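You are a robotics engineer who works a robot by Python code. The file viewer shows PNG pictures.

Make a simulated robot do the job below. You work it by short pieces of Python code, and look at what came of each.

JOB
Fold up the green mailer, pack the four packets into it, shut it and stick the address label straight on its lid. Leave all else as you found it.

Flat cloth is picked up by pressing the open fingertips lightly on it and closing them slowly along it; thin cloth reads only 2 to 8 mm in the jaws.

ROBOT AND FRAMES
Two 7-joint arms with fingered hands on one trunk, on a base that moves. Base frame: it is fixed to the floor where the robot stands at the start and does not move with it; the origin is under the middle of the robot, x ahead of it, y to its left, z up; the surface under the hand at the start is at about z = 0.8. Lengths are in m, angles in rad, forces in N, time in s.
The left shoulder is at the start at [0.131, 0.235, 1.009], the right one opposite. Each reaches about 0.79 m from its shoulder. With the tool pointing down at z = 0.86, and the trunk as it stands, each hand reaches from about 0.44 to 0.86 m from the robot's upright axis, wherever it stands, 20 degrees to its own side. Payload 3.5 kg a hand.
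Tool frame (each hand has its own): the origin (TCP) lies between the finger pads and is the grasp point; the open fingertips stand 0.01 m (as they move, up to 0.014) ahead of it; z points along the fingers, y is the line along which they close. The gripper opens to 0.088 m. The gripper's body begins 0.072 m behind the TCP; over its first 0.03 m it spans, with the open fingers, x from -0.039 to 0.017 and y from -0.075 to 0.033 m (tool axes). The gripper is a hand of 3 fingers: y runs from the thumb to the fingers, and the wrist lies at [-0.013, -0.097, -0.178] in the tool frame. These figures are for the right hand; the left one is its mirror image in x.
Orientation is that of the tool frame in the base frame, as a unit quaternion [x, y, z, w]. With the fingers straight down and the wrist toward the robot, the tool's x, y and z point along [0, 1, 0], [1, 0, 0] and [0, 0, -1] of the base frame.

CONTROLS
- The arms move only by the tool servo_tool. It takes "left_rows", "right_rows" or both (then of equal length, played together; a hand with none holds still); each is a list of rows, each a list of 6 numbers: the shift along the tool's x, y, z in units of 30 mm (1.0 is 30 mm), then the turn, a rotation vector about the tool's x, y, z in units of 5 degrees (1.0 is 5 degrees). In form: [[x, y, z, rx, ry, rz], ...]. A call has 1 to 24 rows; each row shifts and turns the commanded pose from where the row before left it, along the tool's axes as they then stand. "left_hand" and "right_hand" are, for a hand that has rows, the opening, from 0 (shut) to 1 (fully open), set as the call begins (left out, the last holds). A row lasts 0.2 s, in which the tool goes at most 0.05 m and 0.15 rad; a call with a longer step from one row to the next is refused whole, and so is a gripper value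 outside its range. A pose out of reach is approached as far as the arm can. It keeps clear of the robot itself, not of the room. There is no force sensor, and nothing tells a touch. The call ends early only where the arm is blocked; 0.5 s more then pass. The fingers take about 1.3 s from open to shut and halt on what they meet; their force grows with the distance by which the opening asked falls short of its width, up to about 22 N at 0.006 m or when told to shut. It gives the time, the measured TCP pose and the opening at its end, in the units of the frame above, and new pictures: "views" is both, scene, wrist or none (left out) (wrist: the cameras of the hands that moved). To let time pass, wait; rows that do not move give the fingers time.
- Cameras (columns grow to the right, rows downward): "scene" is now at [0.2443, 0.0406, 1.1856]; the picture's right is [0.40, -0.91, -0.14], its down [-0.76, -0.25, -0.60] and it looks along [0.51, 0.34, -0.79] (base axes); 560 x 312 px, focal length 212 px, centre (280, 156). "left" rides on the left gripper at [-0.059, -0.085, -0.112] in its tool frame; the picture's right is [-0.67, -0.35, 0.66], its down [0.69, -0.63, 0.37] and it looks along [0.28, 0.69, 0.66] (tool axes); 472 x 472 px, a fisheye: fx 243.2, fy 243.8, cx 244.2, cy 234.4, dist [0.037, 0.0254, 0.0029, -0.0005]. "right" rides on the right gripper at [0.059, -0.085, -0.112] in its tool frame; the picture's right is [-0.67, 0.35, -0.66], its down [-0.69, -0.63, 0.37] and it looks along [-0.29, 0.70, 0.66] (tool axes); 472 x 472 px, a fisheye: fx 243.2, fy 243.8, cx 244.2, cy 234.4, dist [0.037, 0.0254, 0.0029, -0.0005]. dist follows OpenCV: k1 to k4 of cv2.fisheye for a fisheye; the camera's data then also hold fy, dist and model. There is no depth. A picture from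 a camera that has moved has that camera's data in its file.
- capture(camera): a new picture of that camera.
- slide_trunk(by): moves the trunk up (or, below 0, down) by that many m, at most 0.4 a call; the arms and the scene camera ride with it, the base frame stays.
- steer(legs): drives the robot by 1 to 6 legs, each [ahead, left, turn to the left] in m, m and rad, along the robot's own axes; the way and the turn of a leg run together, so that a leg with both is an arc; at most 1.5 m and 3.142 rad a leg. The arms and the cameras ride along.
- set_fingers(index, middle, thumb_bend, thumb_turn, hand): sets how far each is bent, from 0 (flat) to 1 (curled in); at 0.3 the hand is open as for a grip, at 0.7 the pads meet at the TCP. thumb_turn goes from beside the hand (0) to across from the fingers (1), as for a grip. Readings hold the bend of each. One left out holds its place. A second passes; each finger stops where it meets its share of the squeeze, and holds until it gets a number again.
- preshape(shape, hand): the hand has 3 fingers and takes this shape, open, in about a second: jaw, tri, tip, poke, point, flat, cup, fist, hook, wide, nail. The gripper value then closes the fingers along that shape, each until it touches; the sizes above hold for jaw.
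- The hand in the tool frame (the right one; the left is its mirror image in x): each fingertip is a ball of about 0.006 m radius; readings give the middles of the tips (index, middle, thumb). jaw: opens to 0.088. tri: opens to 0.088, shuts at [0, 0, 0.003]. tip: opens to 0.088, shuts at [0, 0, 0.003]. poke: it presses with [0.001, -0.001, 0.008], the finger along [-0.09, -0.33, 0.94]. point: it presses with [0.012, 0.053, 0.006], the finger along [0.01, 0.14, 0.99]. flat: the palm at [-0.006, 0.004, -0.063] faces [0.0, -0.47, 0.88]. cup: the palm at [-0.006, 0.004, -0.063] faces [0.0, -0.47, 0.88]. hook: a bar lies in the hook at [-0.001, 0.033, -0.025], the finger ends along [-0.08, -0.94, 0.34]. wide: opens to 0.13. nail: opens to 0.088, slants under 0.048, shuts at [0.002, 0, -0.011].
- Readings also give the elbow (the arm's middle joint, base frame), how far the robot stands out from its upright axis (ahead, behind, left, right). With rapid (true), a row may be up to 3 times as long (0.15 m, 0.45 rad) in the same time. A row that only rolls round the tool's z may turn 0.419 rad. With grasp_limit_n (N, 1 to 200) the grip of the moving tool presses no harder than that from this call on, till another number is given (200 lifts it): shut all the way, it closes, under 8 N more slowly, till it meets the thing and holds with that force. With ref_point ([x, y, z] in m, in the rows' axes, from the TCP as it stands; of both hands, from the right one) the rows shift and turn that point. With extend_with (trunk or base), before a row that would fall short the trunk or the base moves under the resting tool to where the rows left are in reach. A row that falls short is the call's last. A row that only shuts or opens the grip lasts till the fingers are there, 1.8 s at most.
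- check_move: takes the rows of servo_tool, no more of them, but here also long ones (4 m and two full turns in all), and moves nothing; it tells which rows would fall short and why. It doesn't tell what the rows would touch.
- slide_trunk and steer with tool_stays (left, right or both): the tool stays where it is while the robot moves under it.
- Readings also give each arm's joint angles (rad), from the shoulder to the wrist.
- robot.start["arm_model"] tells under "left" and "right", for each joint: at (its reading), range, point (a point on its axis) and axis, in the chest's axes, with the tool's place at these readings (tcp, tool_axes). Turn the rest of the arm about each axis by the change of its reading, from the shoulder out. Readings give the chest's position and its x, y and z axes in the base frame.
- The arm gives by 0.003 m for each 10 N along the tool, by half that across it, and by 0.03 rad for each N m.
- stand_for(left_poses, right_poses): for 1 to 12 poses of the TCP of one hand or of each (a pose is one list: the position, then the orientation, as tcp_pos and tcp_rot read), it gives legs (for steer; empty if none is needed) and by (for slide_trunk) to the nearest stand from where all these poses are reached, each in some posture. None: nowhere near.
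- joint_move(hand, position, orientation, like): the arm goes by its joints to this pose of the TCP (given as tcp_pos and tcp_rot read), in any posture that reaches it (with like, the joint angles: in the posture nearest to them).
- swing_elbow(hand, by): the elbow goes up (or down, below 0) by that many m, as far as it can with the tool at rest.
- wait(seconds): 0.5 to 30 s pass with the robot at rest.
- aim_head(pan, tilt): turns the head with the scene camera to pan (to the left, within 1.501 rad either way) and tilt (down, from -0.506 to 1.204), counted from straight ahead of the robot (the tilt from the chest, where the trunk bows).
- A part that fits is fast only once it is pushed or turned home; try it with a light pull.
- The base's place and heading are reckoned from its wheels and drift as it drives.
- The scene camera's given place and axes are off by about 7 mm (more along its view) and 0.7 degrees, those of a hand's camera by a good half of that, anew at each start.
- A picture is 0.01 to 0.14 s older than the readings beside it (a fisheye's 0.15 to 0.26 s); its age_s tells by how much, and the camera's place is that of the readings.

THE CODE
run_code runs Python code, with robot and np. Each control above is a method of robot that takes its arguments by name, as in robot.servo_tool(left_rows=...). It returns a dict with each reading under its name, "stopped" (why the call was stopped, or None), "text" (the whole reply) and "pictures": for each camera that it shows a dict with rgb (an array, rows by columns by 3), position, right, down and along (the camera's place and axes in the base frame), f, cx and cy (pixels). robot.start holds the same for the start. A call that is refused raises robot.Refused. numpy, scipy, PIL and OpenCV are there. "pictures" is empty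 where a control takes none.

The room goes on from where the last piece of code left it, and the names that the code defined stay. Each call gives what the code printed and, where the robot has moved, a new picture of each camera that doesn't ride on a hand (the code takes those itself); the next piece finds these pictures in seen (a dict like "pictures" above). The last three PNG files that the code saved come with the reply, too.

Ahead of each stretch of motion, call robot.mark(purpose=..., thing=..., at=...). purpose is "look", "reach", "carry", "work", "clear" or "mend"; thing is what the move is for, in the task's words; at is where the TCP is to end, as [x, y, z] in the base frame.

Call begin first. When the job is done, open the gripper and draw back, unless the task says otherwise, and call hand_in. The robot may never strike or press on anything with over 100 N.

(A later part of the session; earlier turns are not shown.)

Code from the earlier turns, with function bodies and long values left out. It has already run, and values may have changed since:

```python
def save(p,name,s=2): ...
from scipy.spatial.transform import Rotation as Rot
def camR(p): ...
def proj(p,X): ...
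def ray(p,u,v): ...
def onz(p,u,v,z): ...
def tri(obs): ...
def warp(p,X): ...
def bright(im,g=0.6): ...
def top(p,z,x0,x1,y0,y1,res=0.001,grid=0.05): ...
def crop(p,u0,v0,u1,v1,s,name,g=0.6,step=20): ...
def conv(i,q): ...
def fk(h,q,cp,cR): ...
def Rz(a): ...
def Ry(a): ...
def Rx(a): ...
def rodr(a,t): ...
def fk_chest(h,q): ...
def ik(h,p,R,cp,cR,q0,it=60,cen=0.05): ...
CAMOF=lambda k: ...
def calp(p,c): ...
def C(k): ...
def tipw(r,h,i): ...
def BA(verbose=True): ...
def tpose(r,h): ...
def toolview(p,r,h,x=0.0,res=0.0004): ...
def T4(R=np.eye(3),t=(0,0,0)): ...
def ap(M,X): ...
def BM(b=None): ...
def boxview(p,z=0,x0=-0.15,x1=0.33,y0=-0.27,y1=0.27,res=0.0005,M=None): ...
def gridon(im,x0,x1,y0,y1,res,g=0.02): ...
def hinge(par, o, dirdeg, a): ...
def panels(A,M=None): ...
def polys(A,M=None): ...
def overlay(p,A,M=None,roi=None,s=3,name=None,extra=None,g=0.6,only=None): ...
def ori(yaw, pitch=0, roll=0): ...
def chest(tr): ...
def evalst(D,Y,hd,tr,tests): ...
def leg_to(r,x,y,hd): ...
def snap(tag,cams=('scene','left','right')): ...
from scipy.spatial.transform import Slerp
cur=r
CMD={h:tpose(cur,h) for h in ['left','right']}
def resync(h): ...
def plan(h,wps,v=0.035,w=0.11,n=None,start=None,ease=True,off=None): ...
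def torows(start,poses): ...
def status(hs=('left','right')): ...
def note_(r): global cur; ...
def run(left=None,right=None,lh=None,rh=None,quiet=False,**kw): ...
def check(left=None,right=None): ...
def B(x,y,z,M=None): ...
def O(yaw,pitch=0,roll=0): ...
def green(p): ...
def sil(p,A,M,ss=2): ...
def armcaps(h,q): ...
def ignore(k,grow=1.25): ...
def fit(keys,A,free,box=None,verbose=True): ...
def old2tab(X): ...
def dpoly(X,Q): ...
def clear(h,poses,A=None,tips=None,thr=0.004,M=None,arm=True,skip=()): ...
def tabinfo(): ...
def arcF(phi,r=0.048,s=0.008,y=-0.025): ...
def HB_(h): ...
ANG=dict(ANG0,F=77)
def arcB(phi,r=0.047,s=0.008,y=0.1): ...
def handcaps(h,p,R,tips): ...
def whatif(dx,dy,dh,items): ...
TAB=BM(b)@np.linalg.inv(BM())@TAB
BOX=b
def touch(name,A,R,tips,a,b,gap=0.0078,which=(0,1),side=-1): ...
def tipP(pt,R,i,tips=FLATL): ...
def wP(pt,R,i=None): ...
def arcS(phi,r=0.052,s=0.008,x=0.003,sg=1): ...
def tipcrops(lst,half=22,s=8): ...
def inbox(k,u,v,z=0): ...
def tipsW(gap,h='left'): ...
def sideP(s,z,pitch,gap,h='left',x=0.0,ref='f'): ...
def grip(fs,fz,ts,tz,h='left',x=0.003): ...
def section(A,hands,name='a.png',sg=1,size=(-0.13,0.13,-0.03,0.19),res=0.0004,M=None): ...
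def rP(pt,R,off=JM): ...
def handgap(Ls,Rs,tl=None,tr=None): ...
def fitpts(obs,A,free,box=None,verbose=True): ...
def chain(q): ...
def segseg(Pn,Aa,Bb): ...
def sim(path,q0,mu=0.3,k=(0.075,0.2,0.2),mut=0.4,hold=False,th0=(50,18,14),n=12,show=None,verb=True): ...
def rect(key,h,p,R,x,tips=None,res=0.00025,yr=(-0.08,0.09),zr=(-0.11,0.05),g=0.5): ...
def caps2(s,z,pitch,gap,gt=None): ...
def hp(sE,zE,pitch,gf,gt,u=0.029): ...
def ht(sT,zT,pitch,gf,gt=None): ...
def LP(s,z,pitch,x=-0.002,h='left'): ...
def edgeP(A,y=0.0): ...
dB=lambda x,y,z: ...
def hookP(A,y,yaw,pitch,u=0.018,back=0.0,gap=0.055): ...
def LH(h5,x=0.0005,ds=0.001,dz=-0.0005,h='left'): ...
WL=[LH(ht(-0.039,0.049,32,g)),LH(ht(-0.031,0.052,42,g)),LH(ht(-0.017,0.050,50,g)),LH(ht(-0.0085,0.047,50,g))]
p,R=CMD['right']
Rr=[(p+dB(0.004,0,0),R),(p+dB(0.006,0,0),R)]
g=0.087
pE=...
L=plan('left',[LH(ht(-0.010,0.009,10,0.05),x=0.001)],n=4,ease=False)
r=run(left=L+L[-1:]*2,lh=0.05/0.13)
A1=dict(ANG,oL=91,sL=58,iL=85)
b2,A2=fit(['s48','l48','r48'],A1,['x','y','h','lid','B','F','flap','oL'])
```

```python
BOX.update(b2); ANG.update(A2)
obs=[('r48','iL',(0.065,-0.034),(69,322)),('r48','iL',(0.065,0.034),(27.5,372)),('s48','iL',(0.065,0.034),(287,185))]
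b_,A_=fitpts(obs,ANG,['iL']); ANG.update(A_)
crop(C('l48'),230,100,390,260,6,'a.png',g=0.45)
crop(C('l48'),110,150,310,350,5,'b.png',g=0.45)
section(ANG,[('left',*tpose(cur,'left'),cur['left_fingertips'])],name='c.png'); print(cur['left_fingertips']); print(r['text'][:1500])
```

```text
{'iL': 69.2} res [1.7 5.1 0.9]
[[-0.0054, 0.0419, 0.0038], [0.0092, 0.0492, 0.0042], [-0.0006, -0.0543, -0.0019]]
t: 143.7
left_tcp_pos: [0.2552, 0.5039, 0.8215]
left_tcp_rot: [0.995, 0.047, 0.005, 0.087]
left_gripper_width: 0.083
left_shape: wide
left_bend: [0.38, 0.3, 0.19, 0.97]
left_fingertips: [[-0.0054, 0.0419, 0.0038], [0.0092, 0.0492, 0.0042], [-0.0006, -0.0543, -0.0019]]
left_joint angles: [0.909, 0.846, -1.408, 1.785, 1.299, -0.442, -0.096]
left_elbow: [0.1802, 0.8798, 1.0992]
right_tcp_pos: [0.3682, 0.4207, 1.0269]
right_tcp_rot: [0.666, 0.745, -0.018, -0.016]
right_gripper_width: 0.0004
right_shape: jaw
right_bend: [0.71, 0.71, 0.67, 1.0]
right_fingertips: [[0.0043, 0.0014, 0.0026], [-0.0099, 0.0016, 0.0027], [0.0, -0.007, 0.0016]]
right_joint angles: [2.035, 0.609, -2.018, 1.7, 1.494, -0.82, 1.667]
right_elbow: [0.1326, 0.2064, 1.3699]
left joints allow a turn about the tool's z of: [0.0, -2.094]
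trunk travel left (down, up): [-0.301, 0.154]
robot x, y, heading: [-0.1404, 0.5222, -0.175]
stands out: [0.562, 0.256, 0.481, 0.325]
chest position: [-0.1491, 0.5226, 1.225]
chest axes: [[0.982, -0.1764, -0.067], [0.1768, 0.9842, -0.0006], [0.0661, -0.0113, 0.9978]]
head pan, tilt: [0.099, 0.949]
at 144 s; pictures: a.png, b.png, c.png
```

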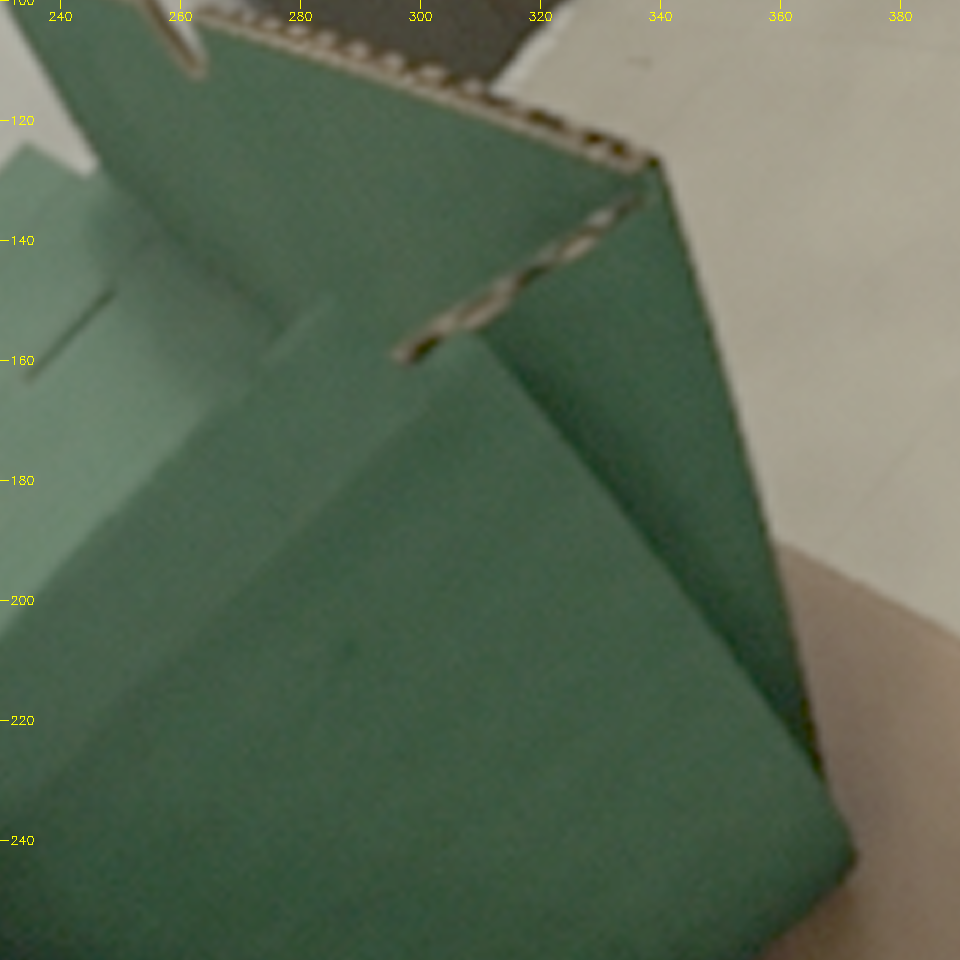

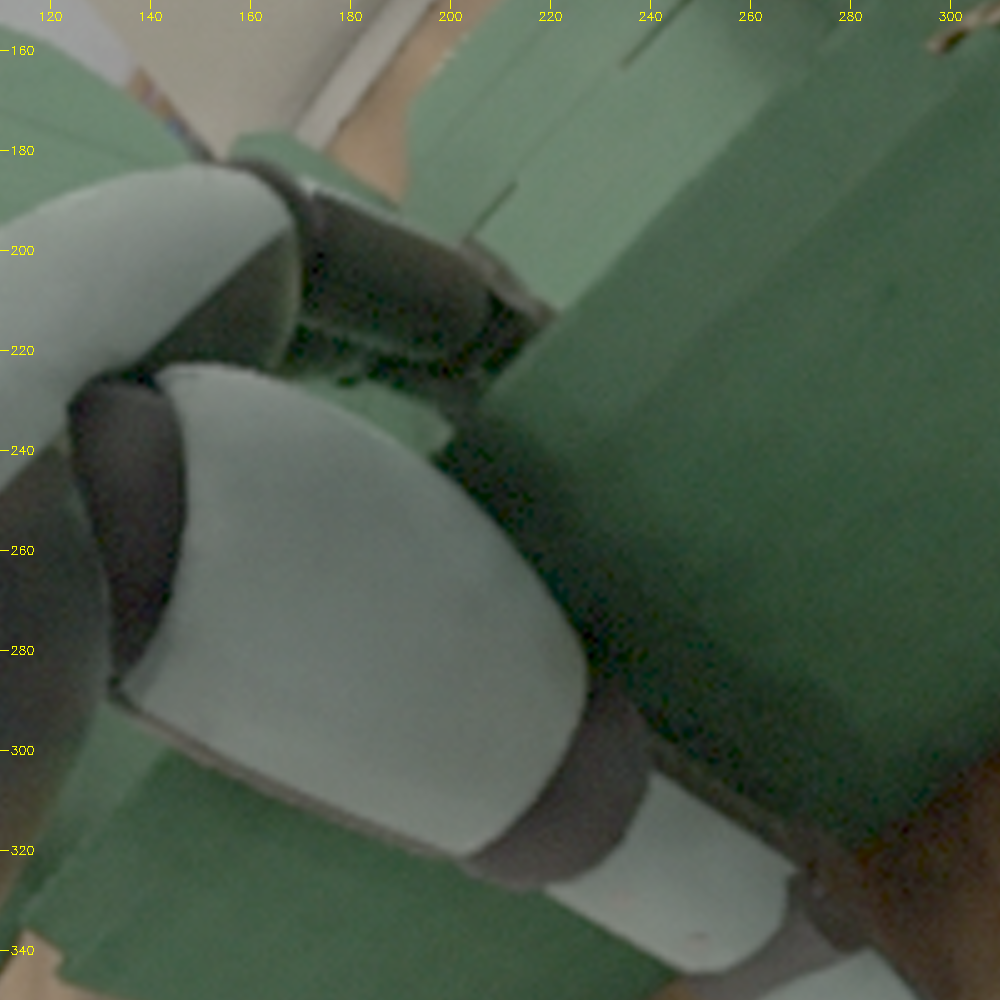

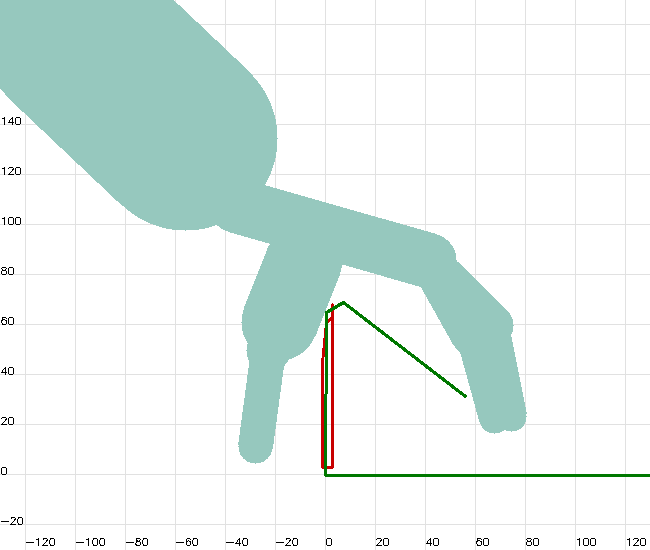

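```python
g=0.090
L=plan('left',[LH(ht(*a,g),x=0.001) for a in [(-0.022,0.013,15),(-0.013,0.022,24),(-0.0095,0.034,33),(-0.009,0.046,42)]],v=0.014,w=0.10)
check(left=L)
robot.mark(purpose='mend',thing='left inner wall of the green mailer',at=[float(x) for x in L[-1][0]])
r=run(left=L+L[-1:],lh=g/0.13)
snap('49')
A1=dict(ANG,oL=88,sL=30,iL=45)
b2,A2=fit(['s49','l49','r49'],A1,['x','y','h','lid','B','F','flap','oL','iL'])
BOX.update(b2); ANG.update(A2); status(); tabinfo()
overlay(C('r49'),ANG,name='a.png',s=2); overlay(C('l49'),ANG,name='b.png',s=2); section(ANG,[('left',*tpose(cur,'left'),cur['left_fingertips'])],name='c.png');
```

```text
left every row is in reach
left fingertips at the last pose, as now bent (base frame): [[0.251, 0.467, 0.907], [0.265, 0.462, 0.913], [0.251, 0.541, 0.848]]
left tcp(box) [-2.  82.3 77.8] err mm [-3.   1.3 -2.5] deg [ 0.3 -0.2  0.1] w 0.0638 bend [0.52, 0.51, 0.23, 0.96] 
   tips(box) [[-7.5, 60.6, 91.6], [7.5, 59.4, 94.2], [-3.7, 124.4, 41.7]]
{'x': 0.2574, 'y': 0.4113, 'h': -0.5, 'lid': -19.7, 'B': 89.8, 'F': 76.6, 'flap': 6.2, 'oL': 76.5, 'iL': 26.8} sens [ 7.21  5.37 12.87  7.74 11.02  3.53  2.62  2.86  1.92]
left tcp(box) [-4.1 89.5 77.8] err mm [-3.1  1.1 -2.5] deg [ 0.3 -0.2  0.1] w 0.0638 bend [0.52, 0.51, 0.23, 0.96] 
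   tips(box) [[-7.9, 67.4, 91.6], [7.1, 67.4, 94.2], [-9.1, 131.4, 41.7]]
right tcp(box) [111.   11.  226.2] err mm [-1.8 -1.5  2.2] deg [ 0.  -0.2 -0.1] w 0.0004 bend [0.7, 0.71, 0.67, 1.0] 
   tips(box) [[114.6, 16.9, 222.3], [113.6, 1.3, 222.8], [104.7, 10.7, 225.5]]
FL [ 26. -21.]; FR [ -22. -237.]; ftopL [-37. -10.]; ftopR [ -83. -221.]; lidL0 [213. -73.]; lidL1 [331. -99.]; wing [304. -35.]; rflap [ -47. -369.]; rout [ -36. -301.]; c [  65. -143.];
at 146 s; pictures: scene, a.png, b.png, c.png
```

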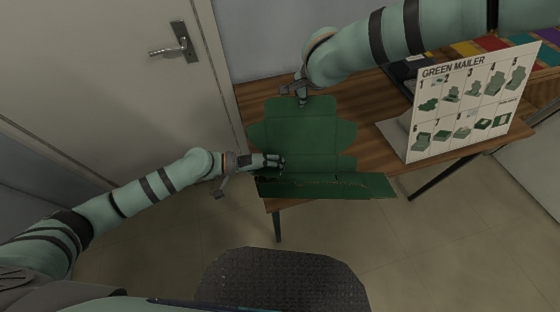

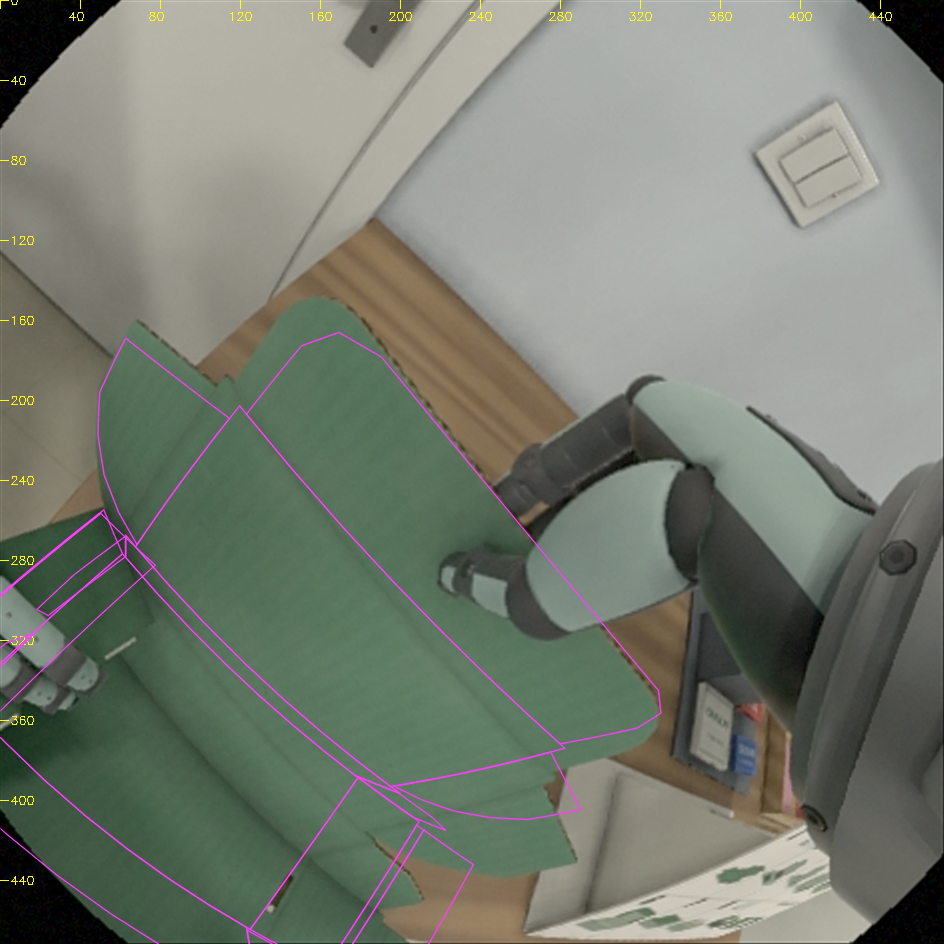

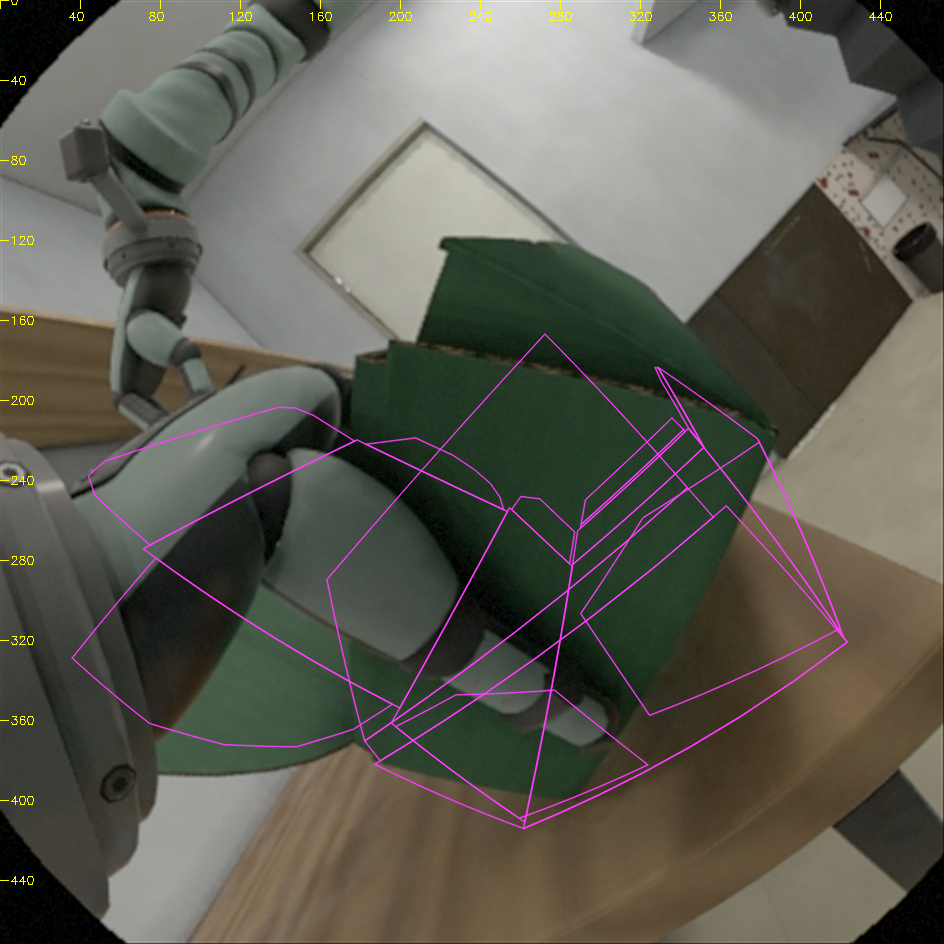

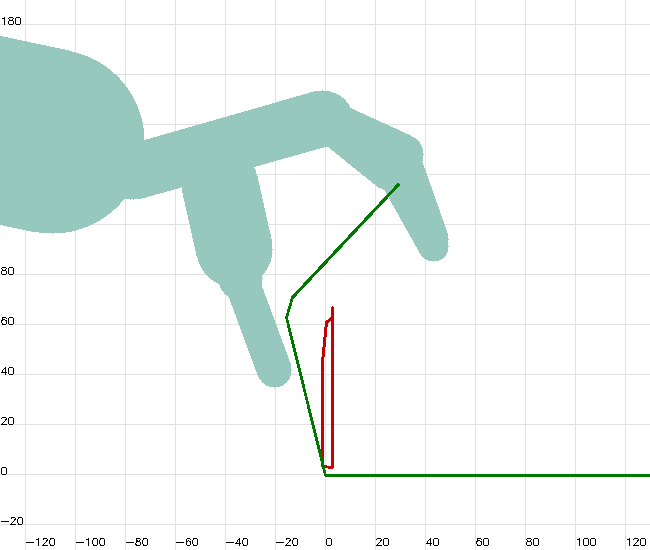

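```python
crop(C('s49'),220,70,420,220,6,'a.png',g=0.6)
crop(C('r49'),0,200,260,472,4,'b.png',g=0.55)
crop(C('l49'),140,90,420,420,3,'c.png',g=0.5)
print(r['text'][:600])
```

```text
t: 146.0
left_tcp_pos: [0.2541, 0.5009, 0.8803]
left_tcp_rot: [0.934, 0.032, 0.014, 0.356]
left_gripper_width: 0.0638
left_shape: wide
left_bend: [0.52, 0.51, 0.23, 0.96]
left_fingertips: [[-0.0055, 0.0254, 0.0042], [0.0095, 0.028, 0.0031], [-0.0018, -0.0554, -0.0011]]
left_joint angles: [0.384, 0.764, -0.789, 1.758, 2.323, -0.599, -1.351]
left_elbow: [0.0757, 0.9131, 1.0117]
right_tcp_pos: [0.3685, 0.4213, 1.0287]
right_tcp_rot: [0.667, 0.744, -0.018, -0.016]
right_gripper_width: 0.0004
right_shape: jaw
right_bend: [0.7, 0.71, 0.67, 1.0]
right_fingertips: [[0.0054, 0.0044, 0.0037], [-0.01, 0.
at 146 s; pictures: a.png, b.png, c.png
```

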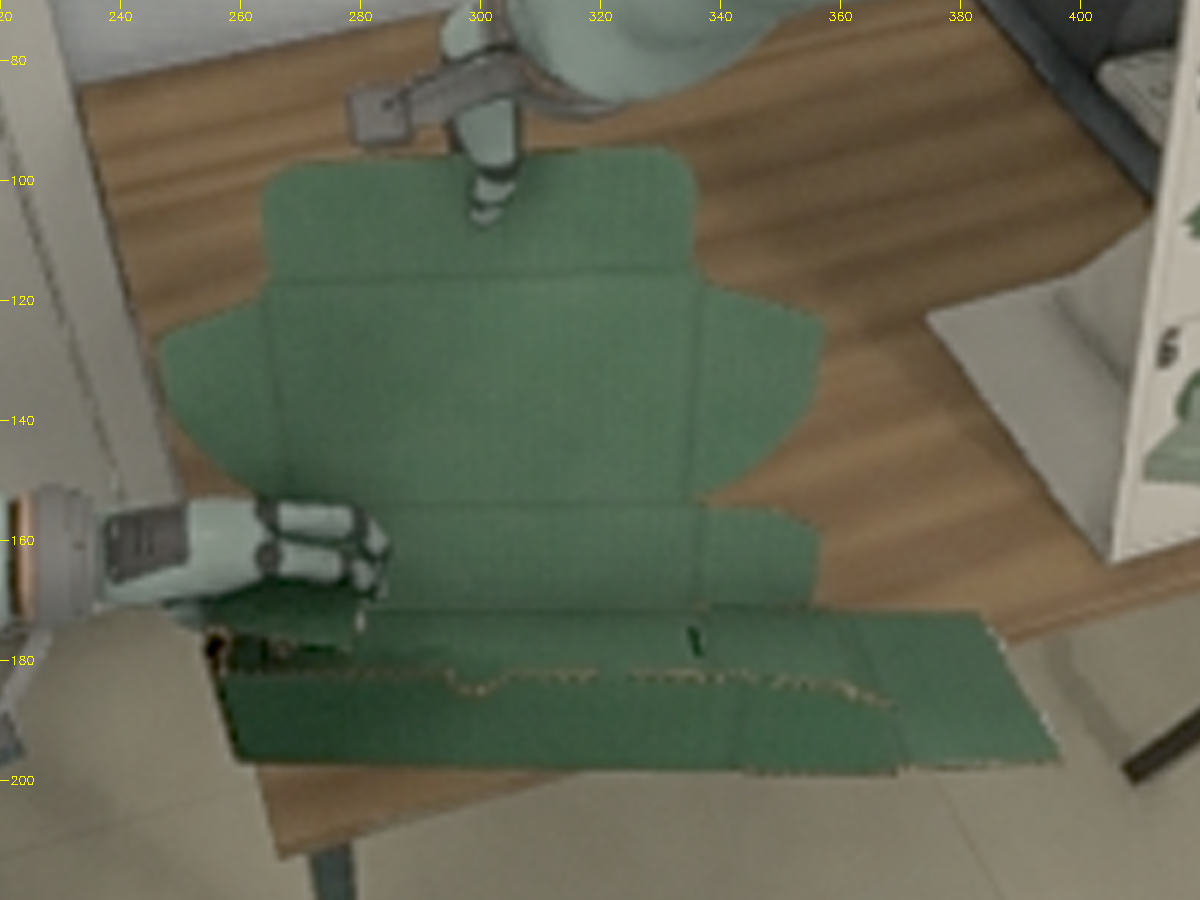

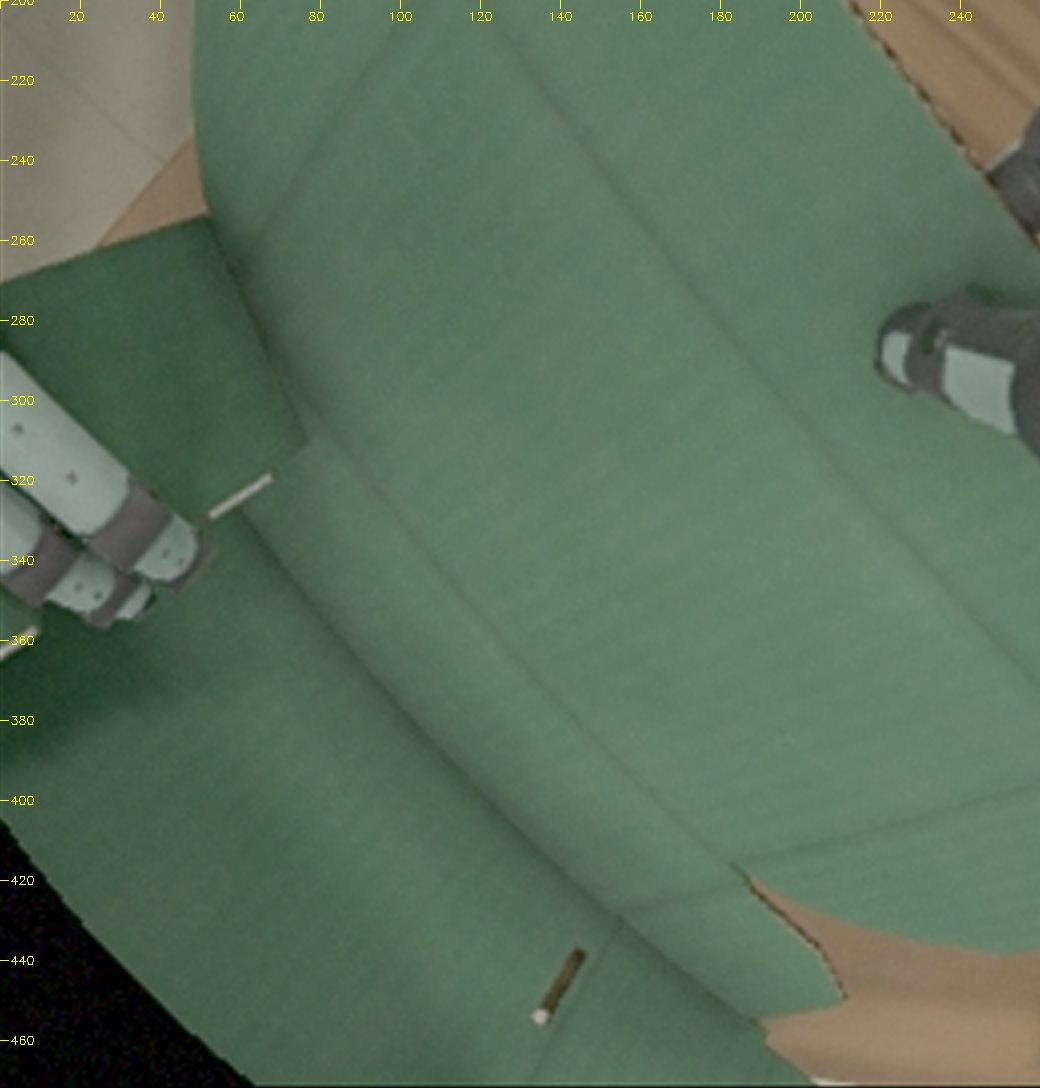

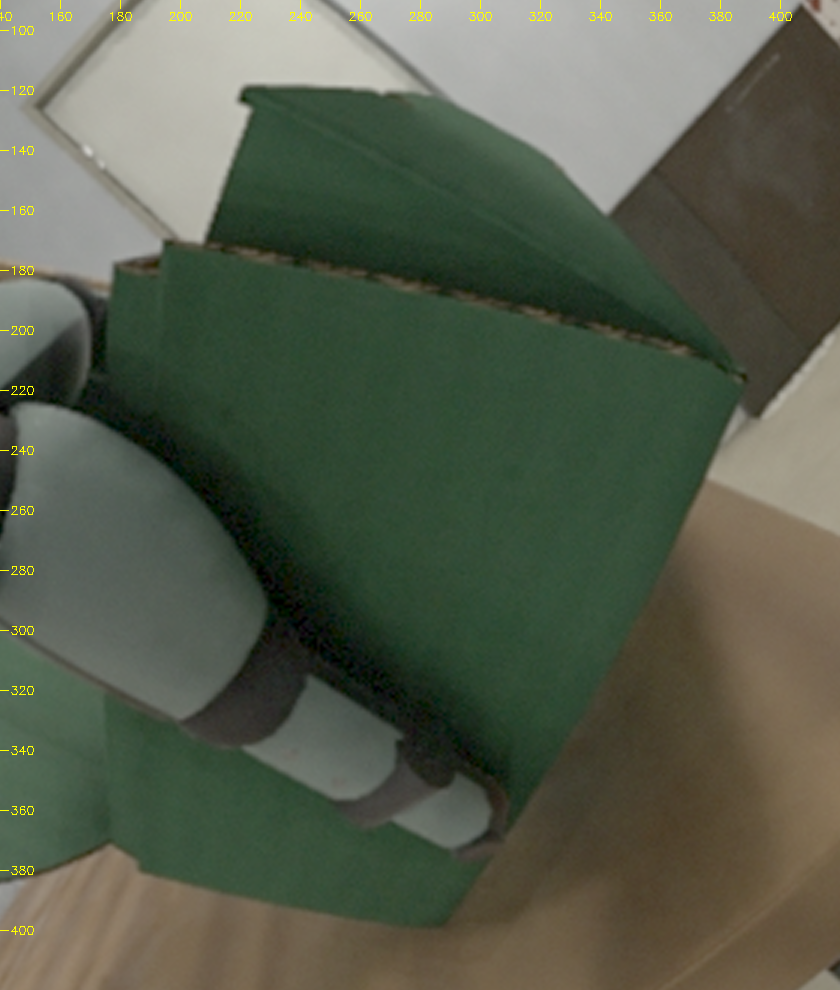

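```python
def BM(b=None):
    b=b or BOX; return T4(Rz(b['h'])@Ry(b.get('ry',0))@Rx(b.get('rx',0)),(b['x'],b['y'],b['z']))
BOXflat=dict(BOX)
obs=[('r49','base',(0.034,-0.1043),(140,446)),('r49','base',(0.0645,-0.111),(154.5,429)),('r49','B',(0.065,-0.108),(187,420)),('r49','lid',(0.125,0.1),(115,189)),('r49','wR',(0.057,0.098),(288,430)),('r49','wL',(0.057,-0.098),(68,161)),
 ('r49','iL',(0.065,-0.034),(60,324)),('r49','iL',(0.062,-0.059),(76.5,310)),('r49','iL',(0,-0.061,-0.001),(52,253)),
 ('l49','base',(-0.0645,0.112,-0.002),(388,216)),('l49','base',(0.0645,0.112,-0.002),(287,399)),('l49','oL',(0.066,0.0645,-0.002),(195,171)),('l49','oL',(0.066,-0.0645,-0.002),(187,380)),
 ('s49','base',(-0.0645,0.111,-0.001),(259,197)),('s49','iR',(0.062,-0.059),(396.5,197)),('s49','iR',(0.062,0.059),(383,172)),('s49','F',(0.064,-0.108),(256.5,182.5)),('s49','F',(0.064,0.108),(341,182.5)),('s49','iL',(0.065,0.034),(280,173.5)),
 ('s49','lid',(0.125,0.1),(264,117.5)),('s49','lid',(0.125,-0.1),(336.5,114.5)),('s49','B',(0.065,-0.108),(336.5,154)),('s49','base',(0.0645,-0.111),(337,171.5))]
b_,A_=fitpts(obs,dict(ANG,oL=90,sL=50,iL=50,F=88,B=88,lid=-40),['x','y','z','h','rx','ry','F','oL','sL','iL','B','lid','oR'],box=dict(BOX,rx=0,ry=30,z=0.84))
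b2,A2=fit(['s49','l49','r49'],A_,['flap'],box=b_)
overlay(C('r49'),A2,M=BM(b2),name='a.png',s=2); overlay(C('l49'),A2,M=BM(b2),name='b.png',s=2); overlay(C('s49'),A2,M=BM(b2),roi=(230,80,410,210),s=6,name='c.png');
```

```text
{'x': 0.2175, 'y': 0.4292, 'z': 0.8537, 'h': -11.1, 'rx': -6.1, 'ry': 29.8, 'F': 75.5, 'oL': 85.3, 'sL': -3.6, 'iL': 113.4, 'B': 91.8, 'lid': 3.1, 'oR': 2.5} res [0.6 1.2 0.4 0.9 0.6 1.4 0.2 0.3 0.5 4.9 3.8 1.1 1.6 0.5 0.8 0.3 0.8 3.4
 0.6 0.6 1.1 0.7 1. ]
{'flap': 11.7} sens [2.99]
at 146 s; pictures: a.png, b.png, c.png
```

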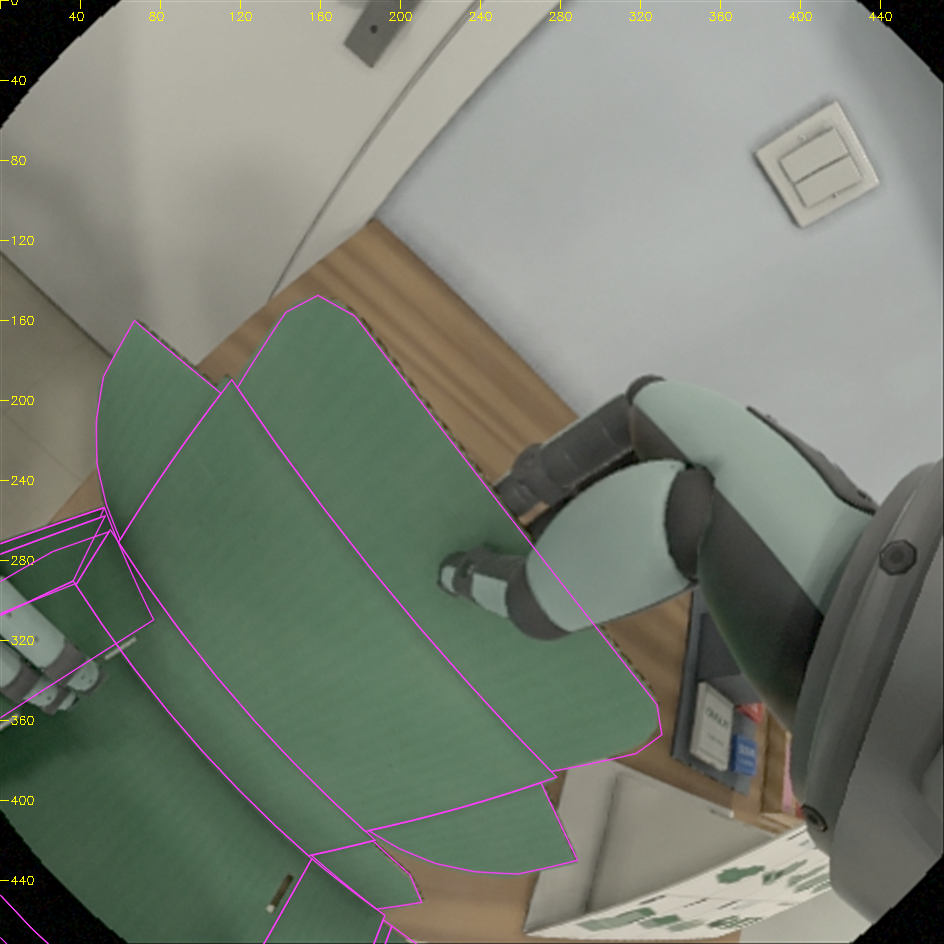

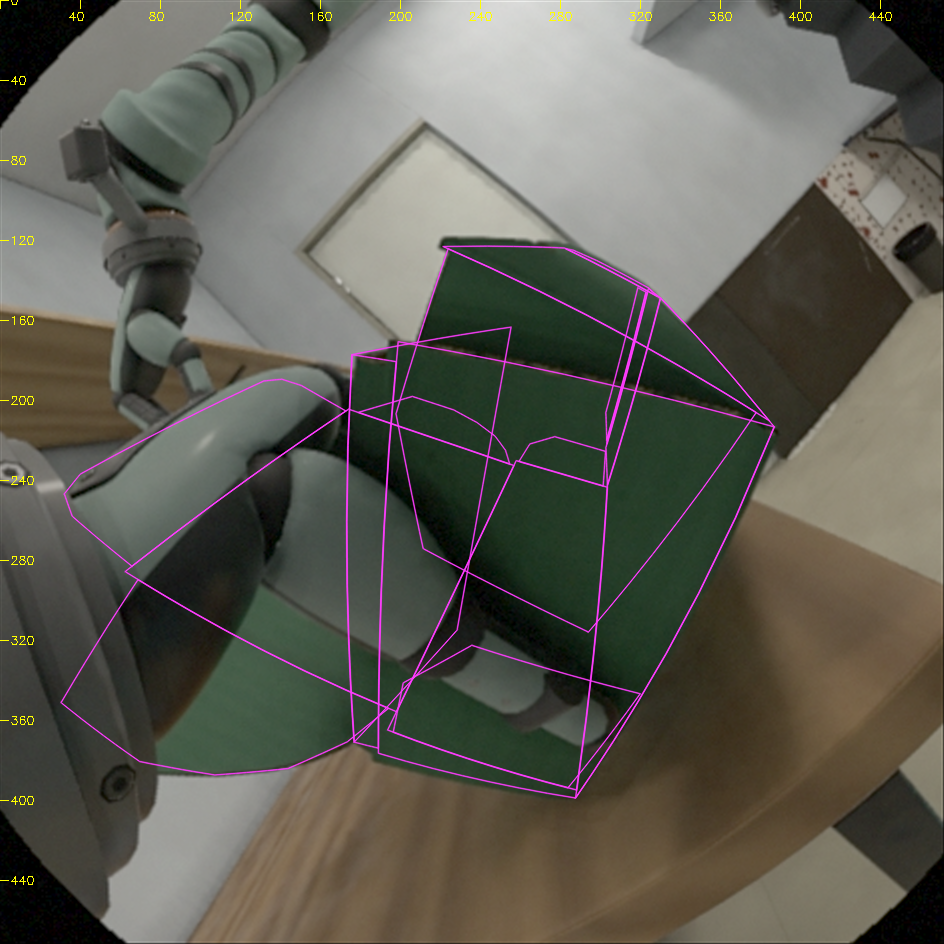

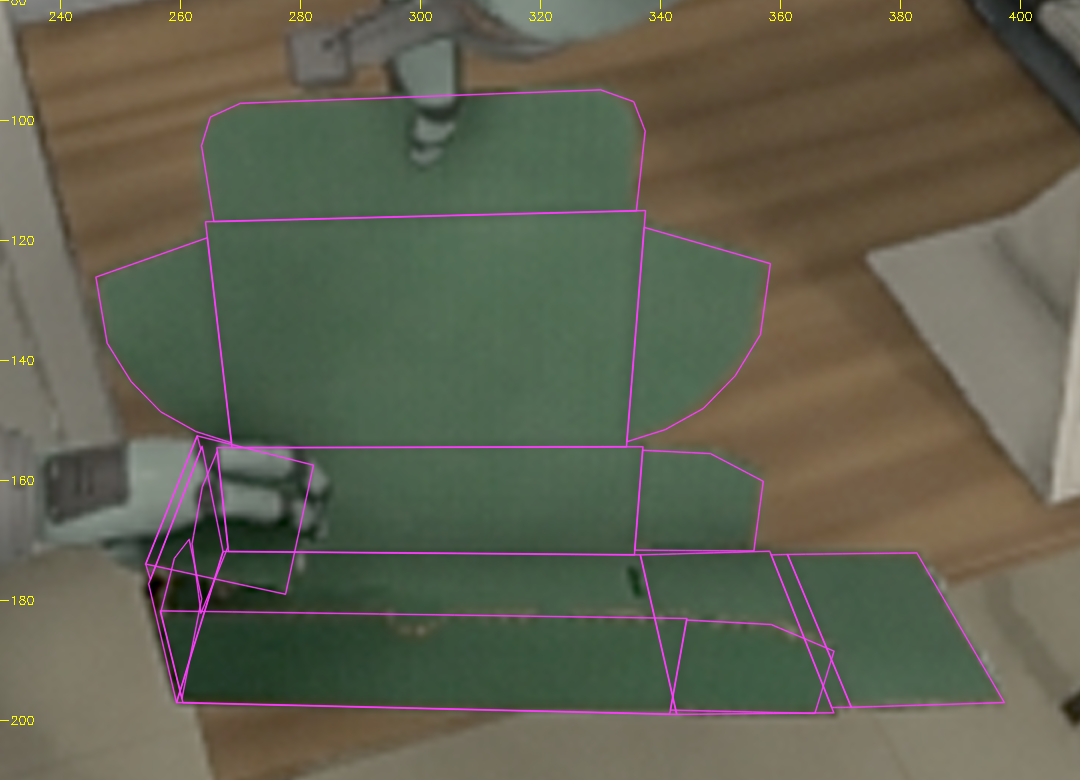

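```python
BOX.update(b2); ANG.update(A2); status()
Mnow=BM(); c=ap(TAB,(0.125,-0.135,0)); BOXt=dict(x=c[0],y=c[1],z=0.8025,h=-9.0,rx=0,ry=0); print(BOXt)
def mixbox(a,b,t,tz=None): return {k:a[k]+(b[k]-a[k])*(t if (k!='z' or tz is None) else tz) for k in b}
TL=np.linalg.inv(Mnow)@T4(CMD['left'][1],CMD['left'][0]); print('left in box',np.round(TL[:3,3],3),np.round(TL[:3,:3],2))
Ff=panels(ANG,Mnow)[0]['flap']; TR=np.linalg.inv(Ff)@T4(CMD['right'][1],CMD['right'][0]); print('right in flap',np.round(TR[:3,3],3),np.round(TR[:3,:3],2))
At=dict(ANG,B=91,lid=-4,flap=6)
Ls=[];Rs=[]
N=10
for t in (1-np.cos(np.linspace(0,np.pi,N+1)[1:]))/2:
    bb=mixbox(BOX,BOXt,t,t**1.5); Ai={k:ANG[k]+(At[k]-ANG[k])*t for k in ANG}; M=BM(bb)
    T=M@TL; Ls.append((T[:3,3],T[:3,:3])); T=panels(Ai,M)[0]['flap']@TR; Rs.append((T[:3,3],T[:3,:3]))
    Q=polys(Ai,M); print(round(t,2),'lowest',round(min(q[:,2].min() for q in Q.values()),4),end='; ')
check(left=Ls,right=Rs); clear('left',Ls,None,thr=0.01); clear('right',Rs,None); handgap(Ls,Rs)
Mi=np.linalg.inv(BM(BOXt)); print(ap(Mi,Ls[-1][0]),ap(Mi,Rs[-1][0]), np.round(Mi[:3,:3]@Rs[-1][1],2))
```

```text
left tcp(box) [ 6.  73.3 42.1] err mm [-1.6  0.9 -3.7] deg [ 0.2 -0.1  0.2] w 0.0638 bend [0.52, 0.51, 0.23, 0.96] 
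   tips(box) [[-0.6, 49.7, 51.7], [10.9, 51.4, 61.5], [13.0, 117.3, 9.0]]
right tcp(box) [ 43.   -2.9 227.2] err mm [-2.4 -2.   0.9] deg [ 0.1 -0.2 -0.1] w 0.0004 bend [0.7, 0.71, 0.67, 1.0] 
   tips(box) [[47.0, 3.7, 225.7], [48.4, -11.9, 225.4], [38.0, -4.0, 223.4]]
{'x': np.float64(0.3145244664861023), 'y': np.float64(0.4314361496253997), 'z': 0.8025, 'h': -9.0, 'rx': 0, 'ry': 0}
left in box [0.008 0.072 0.046] [[ 0.84 -0.16  0.52]
 [ 0.21 -0.79 -0.58]
 [ 0.5   0.6  -0.62]]
right in flap [ 0.037 -0.001 -0.004] [[ 0.03  0.2  -0.98]
 [ 0.96  0.25  0.08]
 [ 0.26 -0.95 -0.18]]
0.02 lowest 0.8121; 0.1 lowest 0.8135; 0.21 lowest 0.8145; 0.35 lowest 0.8145; 0.5 lowest 0.8133; 0.65 lowest 0.8111; 0.79 lowest 0.8082; 0.9 lowest 0.8053; 0.98 lowest 0.8033; 1.0 lowest 0.8025; left every row is in reach
left fingertips at the last pose, as now bent (base frame): [[0.32, 0.48, 0.858], [0.331, 0.48, 0.868], [0.344, 0.545, 0.815]]
right every row is in reach
right fingertips at the last pose, as now bent (base frame): [[0.387, 0.424, 1.028], [0.386, 0.409, 1.028], [0.377, 0.419, 1.028]]
left n 10 joint margin 0.58 ikerr 0.0000 {'table/tip2': (np.float64(8.2), 9)}
right n 10 joint margin 0.62 ikerr 0.0000 {}
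hand gap (np.float64(0.135), 0, 'f1', 'tip2')
[0.00754756 0.07243659 0.04573631] [ 0.07235739 -0.00093227  0.22699996] [[-0.26  0.94  0.23]
 [ 0.96  0.25  0.08]
 [ 0.02  0.24 -0.97]]
at 146 s; pictures: scene
```

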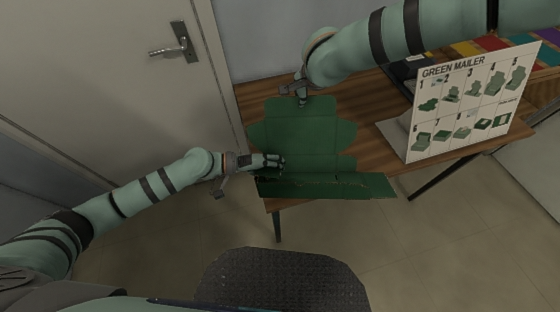

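```python
Rid=np.array([[0,0,-1.],[1,0,0],[0,-1,0]]); sl=Slerp([0,1],Rot.from_matrix([TR[:3,:3],Rid]))
Ls=[];Rs=[]
for t in (1-np.cos(np.linspace(0,np.pi,N+1)[1:]))/2:
    bb=mixbox(BOX,dict(BOXt,z=0.8025-0.003),t,t**1.5); Ai={k:ANG[k]+(At[k]-ANG[k])*t for k in ANG}; M=BM(bb)
    T=M@TL; Ls.append((T[:3,3],T[:3,:3]))
    bb=mixbox(BOX,dict(BOXt,z=0.8025-0.001),t,t**1.5)
    T=panels(Ai,BM(bb))[0]['flap']@T4(sl([t]).as_matrix()[0],TR[:3,3]*(1-t)+t*np.array([0.037,-0.001,-0.002])); Rs.append((T[:3,3],T[:3,:3]))
check(left=Ls,right=Rs)
robot.mark(purpose='mend',thing='green mailer',at=[float(x) for x in Ls[-1][0]])
r=run(left=Ls+Ls[-1:],right=Rs)
BOX.update(BOXt); ANG.update(At)
snap('50')
b2,A2=fit(['s50','l50','r50'],ANG,['x','y','z','h','rx','ry','lid','B','F','flap','oL'])
overlay(C('r50'),A2,M=BM(b2),name='a.png',s=2); overlay(C('l50'),A2,M=BM(b2),name='b.png',s=2); overlay(C('s50'),A2,M=BM(b2),roi=(220,70,400,210),s=6,name='c.png');
```

```text
left every row is in reach
left fingertips at the last pose, as now bent (base frame): [[0.32, 0.48, 0.856], [0.331, 0.48, 0.865], [0.344, 0.545, 0.812]]
right every row is in reach
right fingertips at the last pose, as now bent (base frame): [[0.386, 0.423, 1.026], [0.38, 0.409, 1.027], [0.374, 0.421, 1.028]]
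left tcp(box) [84.2 86.6 52.6] err mm [-6.5 -1.9  0.8] deg [ 0.1  0.1 -0. ] w 0.066 bend [0.51, 0.49, 0.29, 0.97] 
   tips(box) [[72.1, 61.9, 56.9], [79.2, 61.8, 69.5], [106.7, 131.3, 32.3]]
right tcp(box) [ 51.9  -6.2 235.2] err mm [-4.3 -3.7  0.8] deg [ 0.1 -0.5  0.2] w 0.0004 bend [0.71, 0.71, 0.67, 1.0] 
   tips(box) [[54.9, 0.6, 234.8], [55.9, -16.5, 232.9], [46.8, -7.1, 230.4]]
{'x': 0.3107, 'y': 0.4243, 'z': 0.8037, 'h': -7.6, 'rx': -0.6, 'ry': -0.0, 'lid': -6.1, 'B': 93.2, 'F': 74.6, 'flap': 4.4, 'oL': 80.5} sens [ 8.4   6.02  7.04 13.17 14.23 14.97 11.22 15.    4.23  4.36  3.23]
at 149 s; pictures: scene, a.png, b.png, c.png
```

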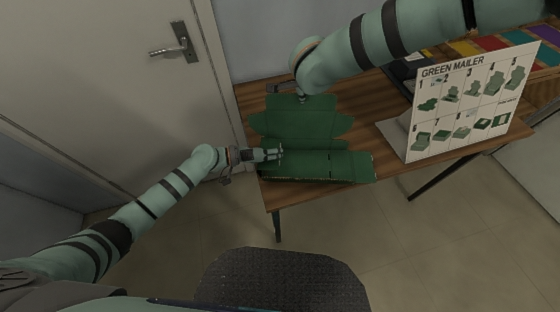

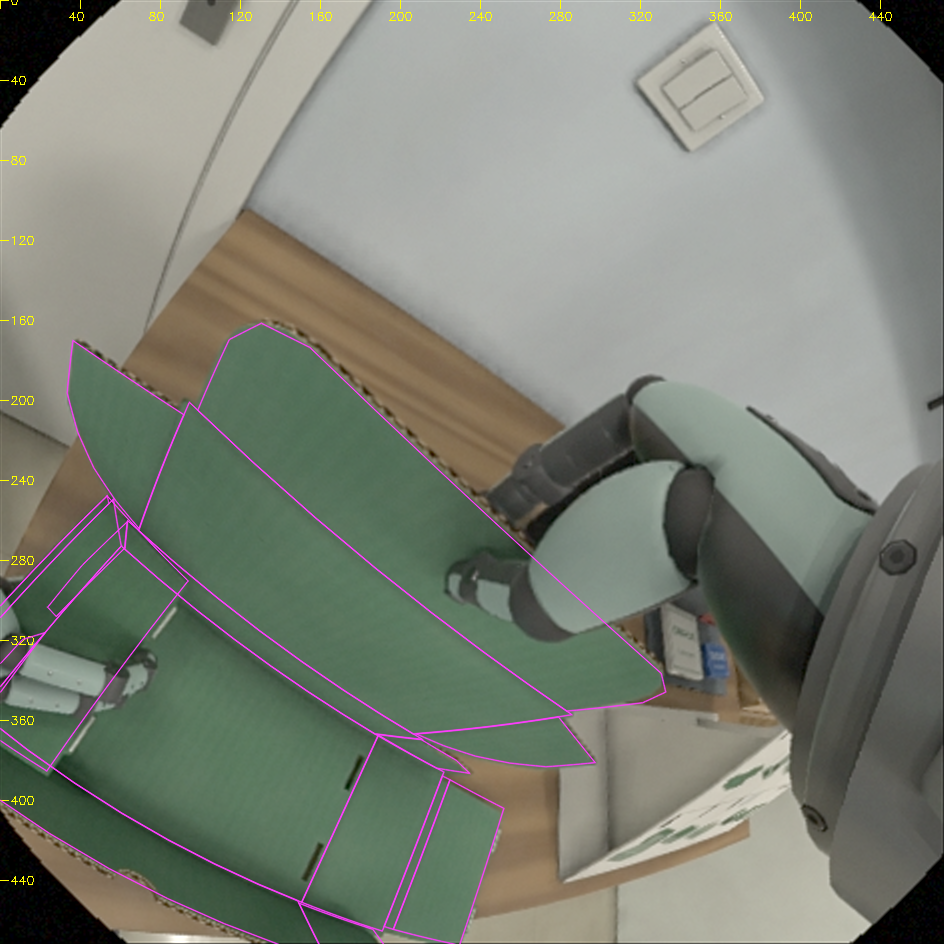

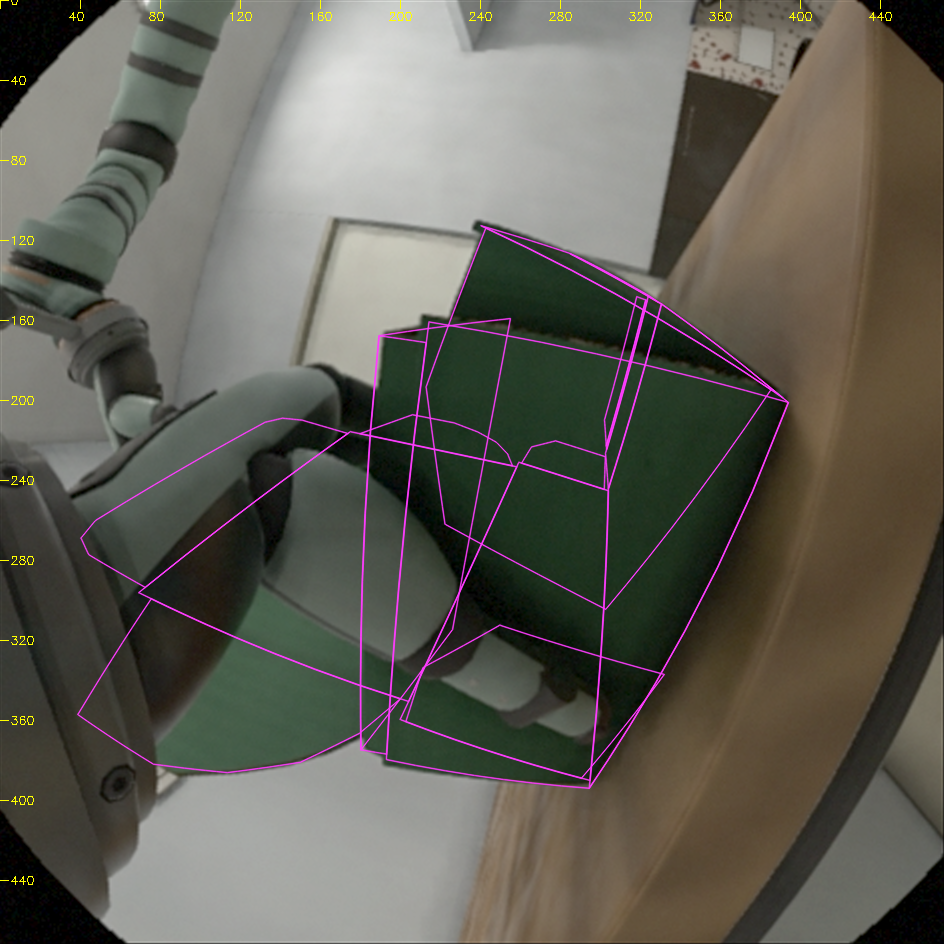

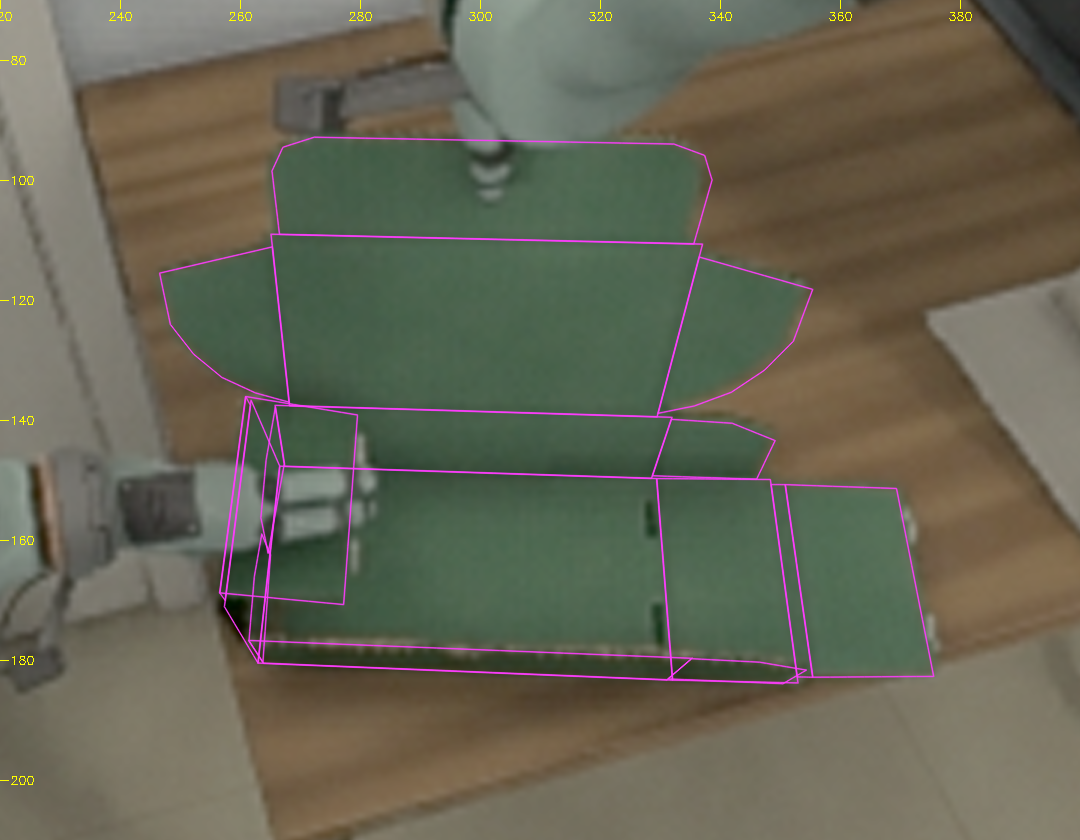

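```python
BOX.update(b2); ANG.update(A2); BOX.update(rx=0,ry=0,z=0.8025)
robot.mark(purpose='mend',thing='left inner wall of the green mailer',at=[float(x) for x in CMD['left'][0]])
r=note_(robot.set_fingers(index=0.25,middle=0.25,thumb_bend=0.29,hand='left')); print(r.get('stopped'))
snap('51')
b2,A2=fit(['s51','r51'],dict(ANG,sL=10,iL=70),['x','y','h','F','oL','iL'])
BOX.update(b2); ANG.update(A2); status(); print(cur['left_fingertips'])
overlay(C('r51'),ANG,name='a.png',s=2); overlay(C('l51'),ANG,name='b.png',s=2); overlay(C('s51'),ANG,roi=(220,70,400,210),s=6,name='c.png');
```

```text
None
{'x': 0.3143, 'y': 0.4268, 'h': -7.5, 'F': 73.8, 'oL': 84.9, 'iL': 70.0} sens [ 6.3   4.07 11.11  2.98  2.36  0.  ]
left tcp(box) [ 3.3 75.5 44.4] err mm [-5.7 -1.3  1.7] deg [ 0.1  0.2 -0.2] w 0.0847 bend [0.32, 0.26, 0.37, 0.98] 
   tips(box) [[-10.8, 34.8, 66.8], [1.7, 31.7, 80.9], [15.2, 114.8, 14.0]]
right tcp(box) [ 66.2  -0.7 228.2] err mm [-3.3 -2.5  2.3] deg [ 0.1 -0.4  0.2] w 0.0004 bend [0.71, 0.71, 0.67, 1.0] 
   tips(box) [[68.6, 6.0, 225.7], [69.6, -12.4, 224.5], [59.8, -2.7, 226.6]]
[[-0.0081, 0.0478, 0.0032], [0.009, 0.0563, 0.0025], [0.0019, -0.051, 0.0016]]
at 150 s; pictures: scene, a.png, b.png, c.png
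```

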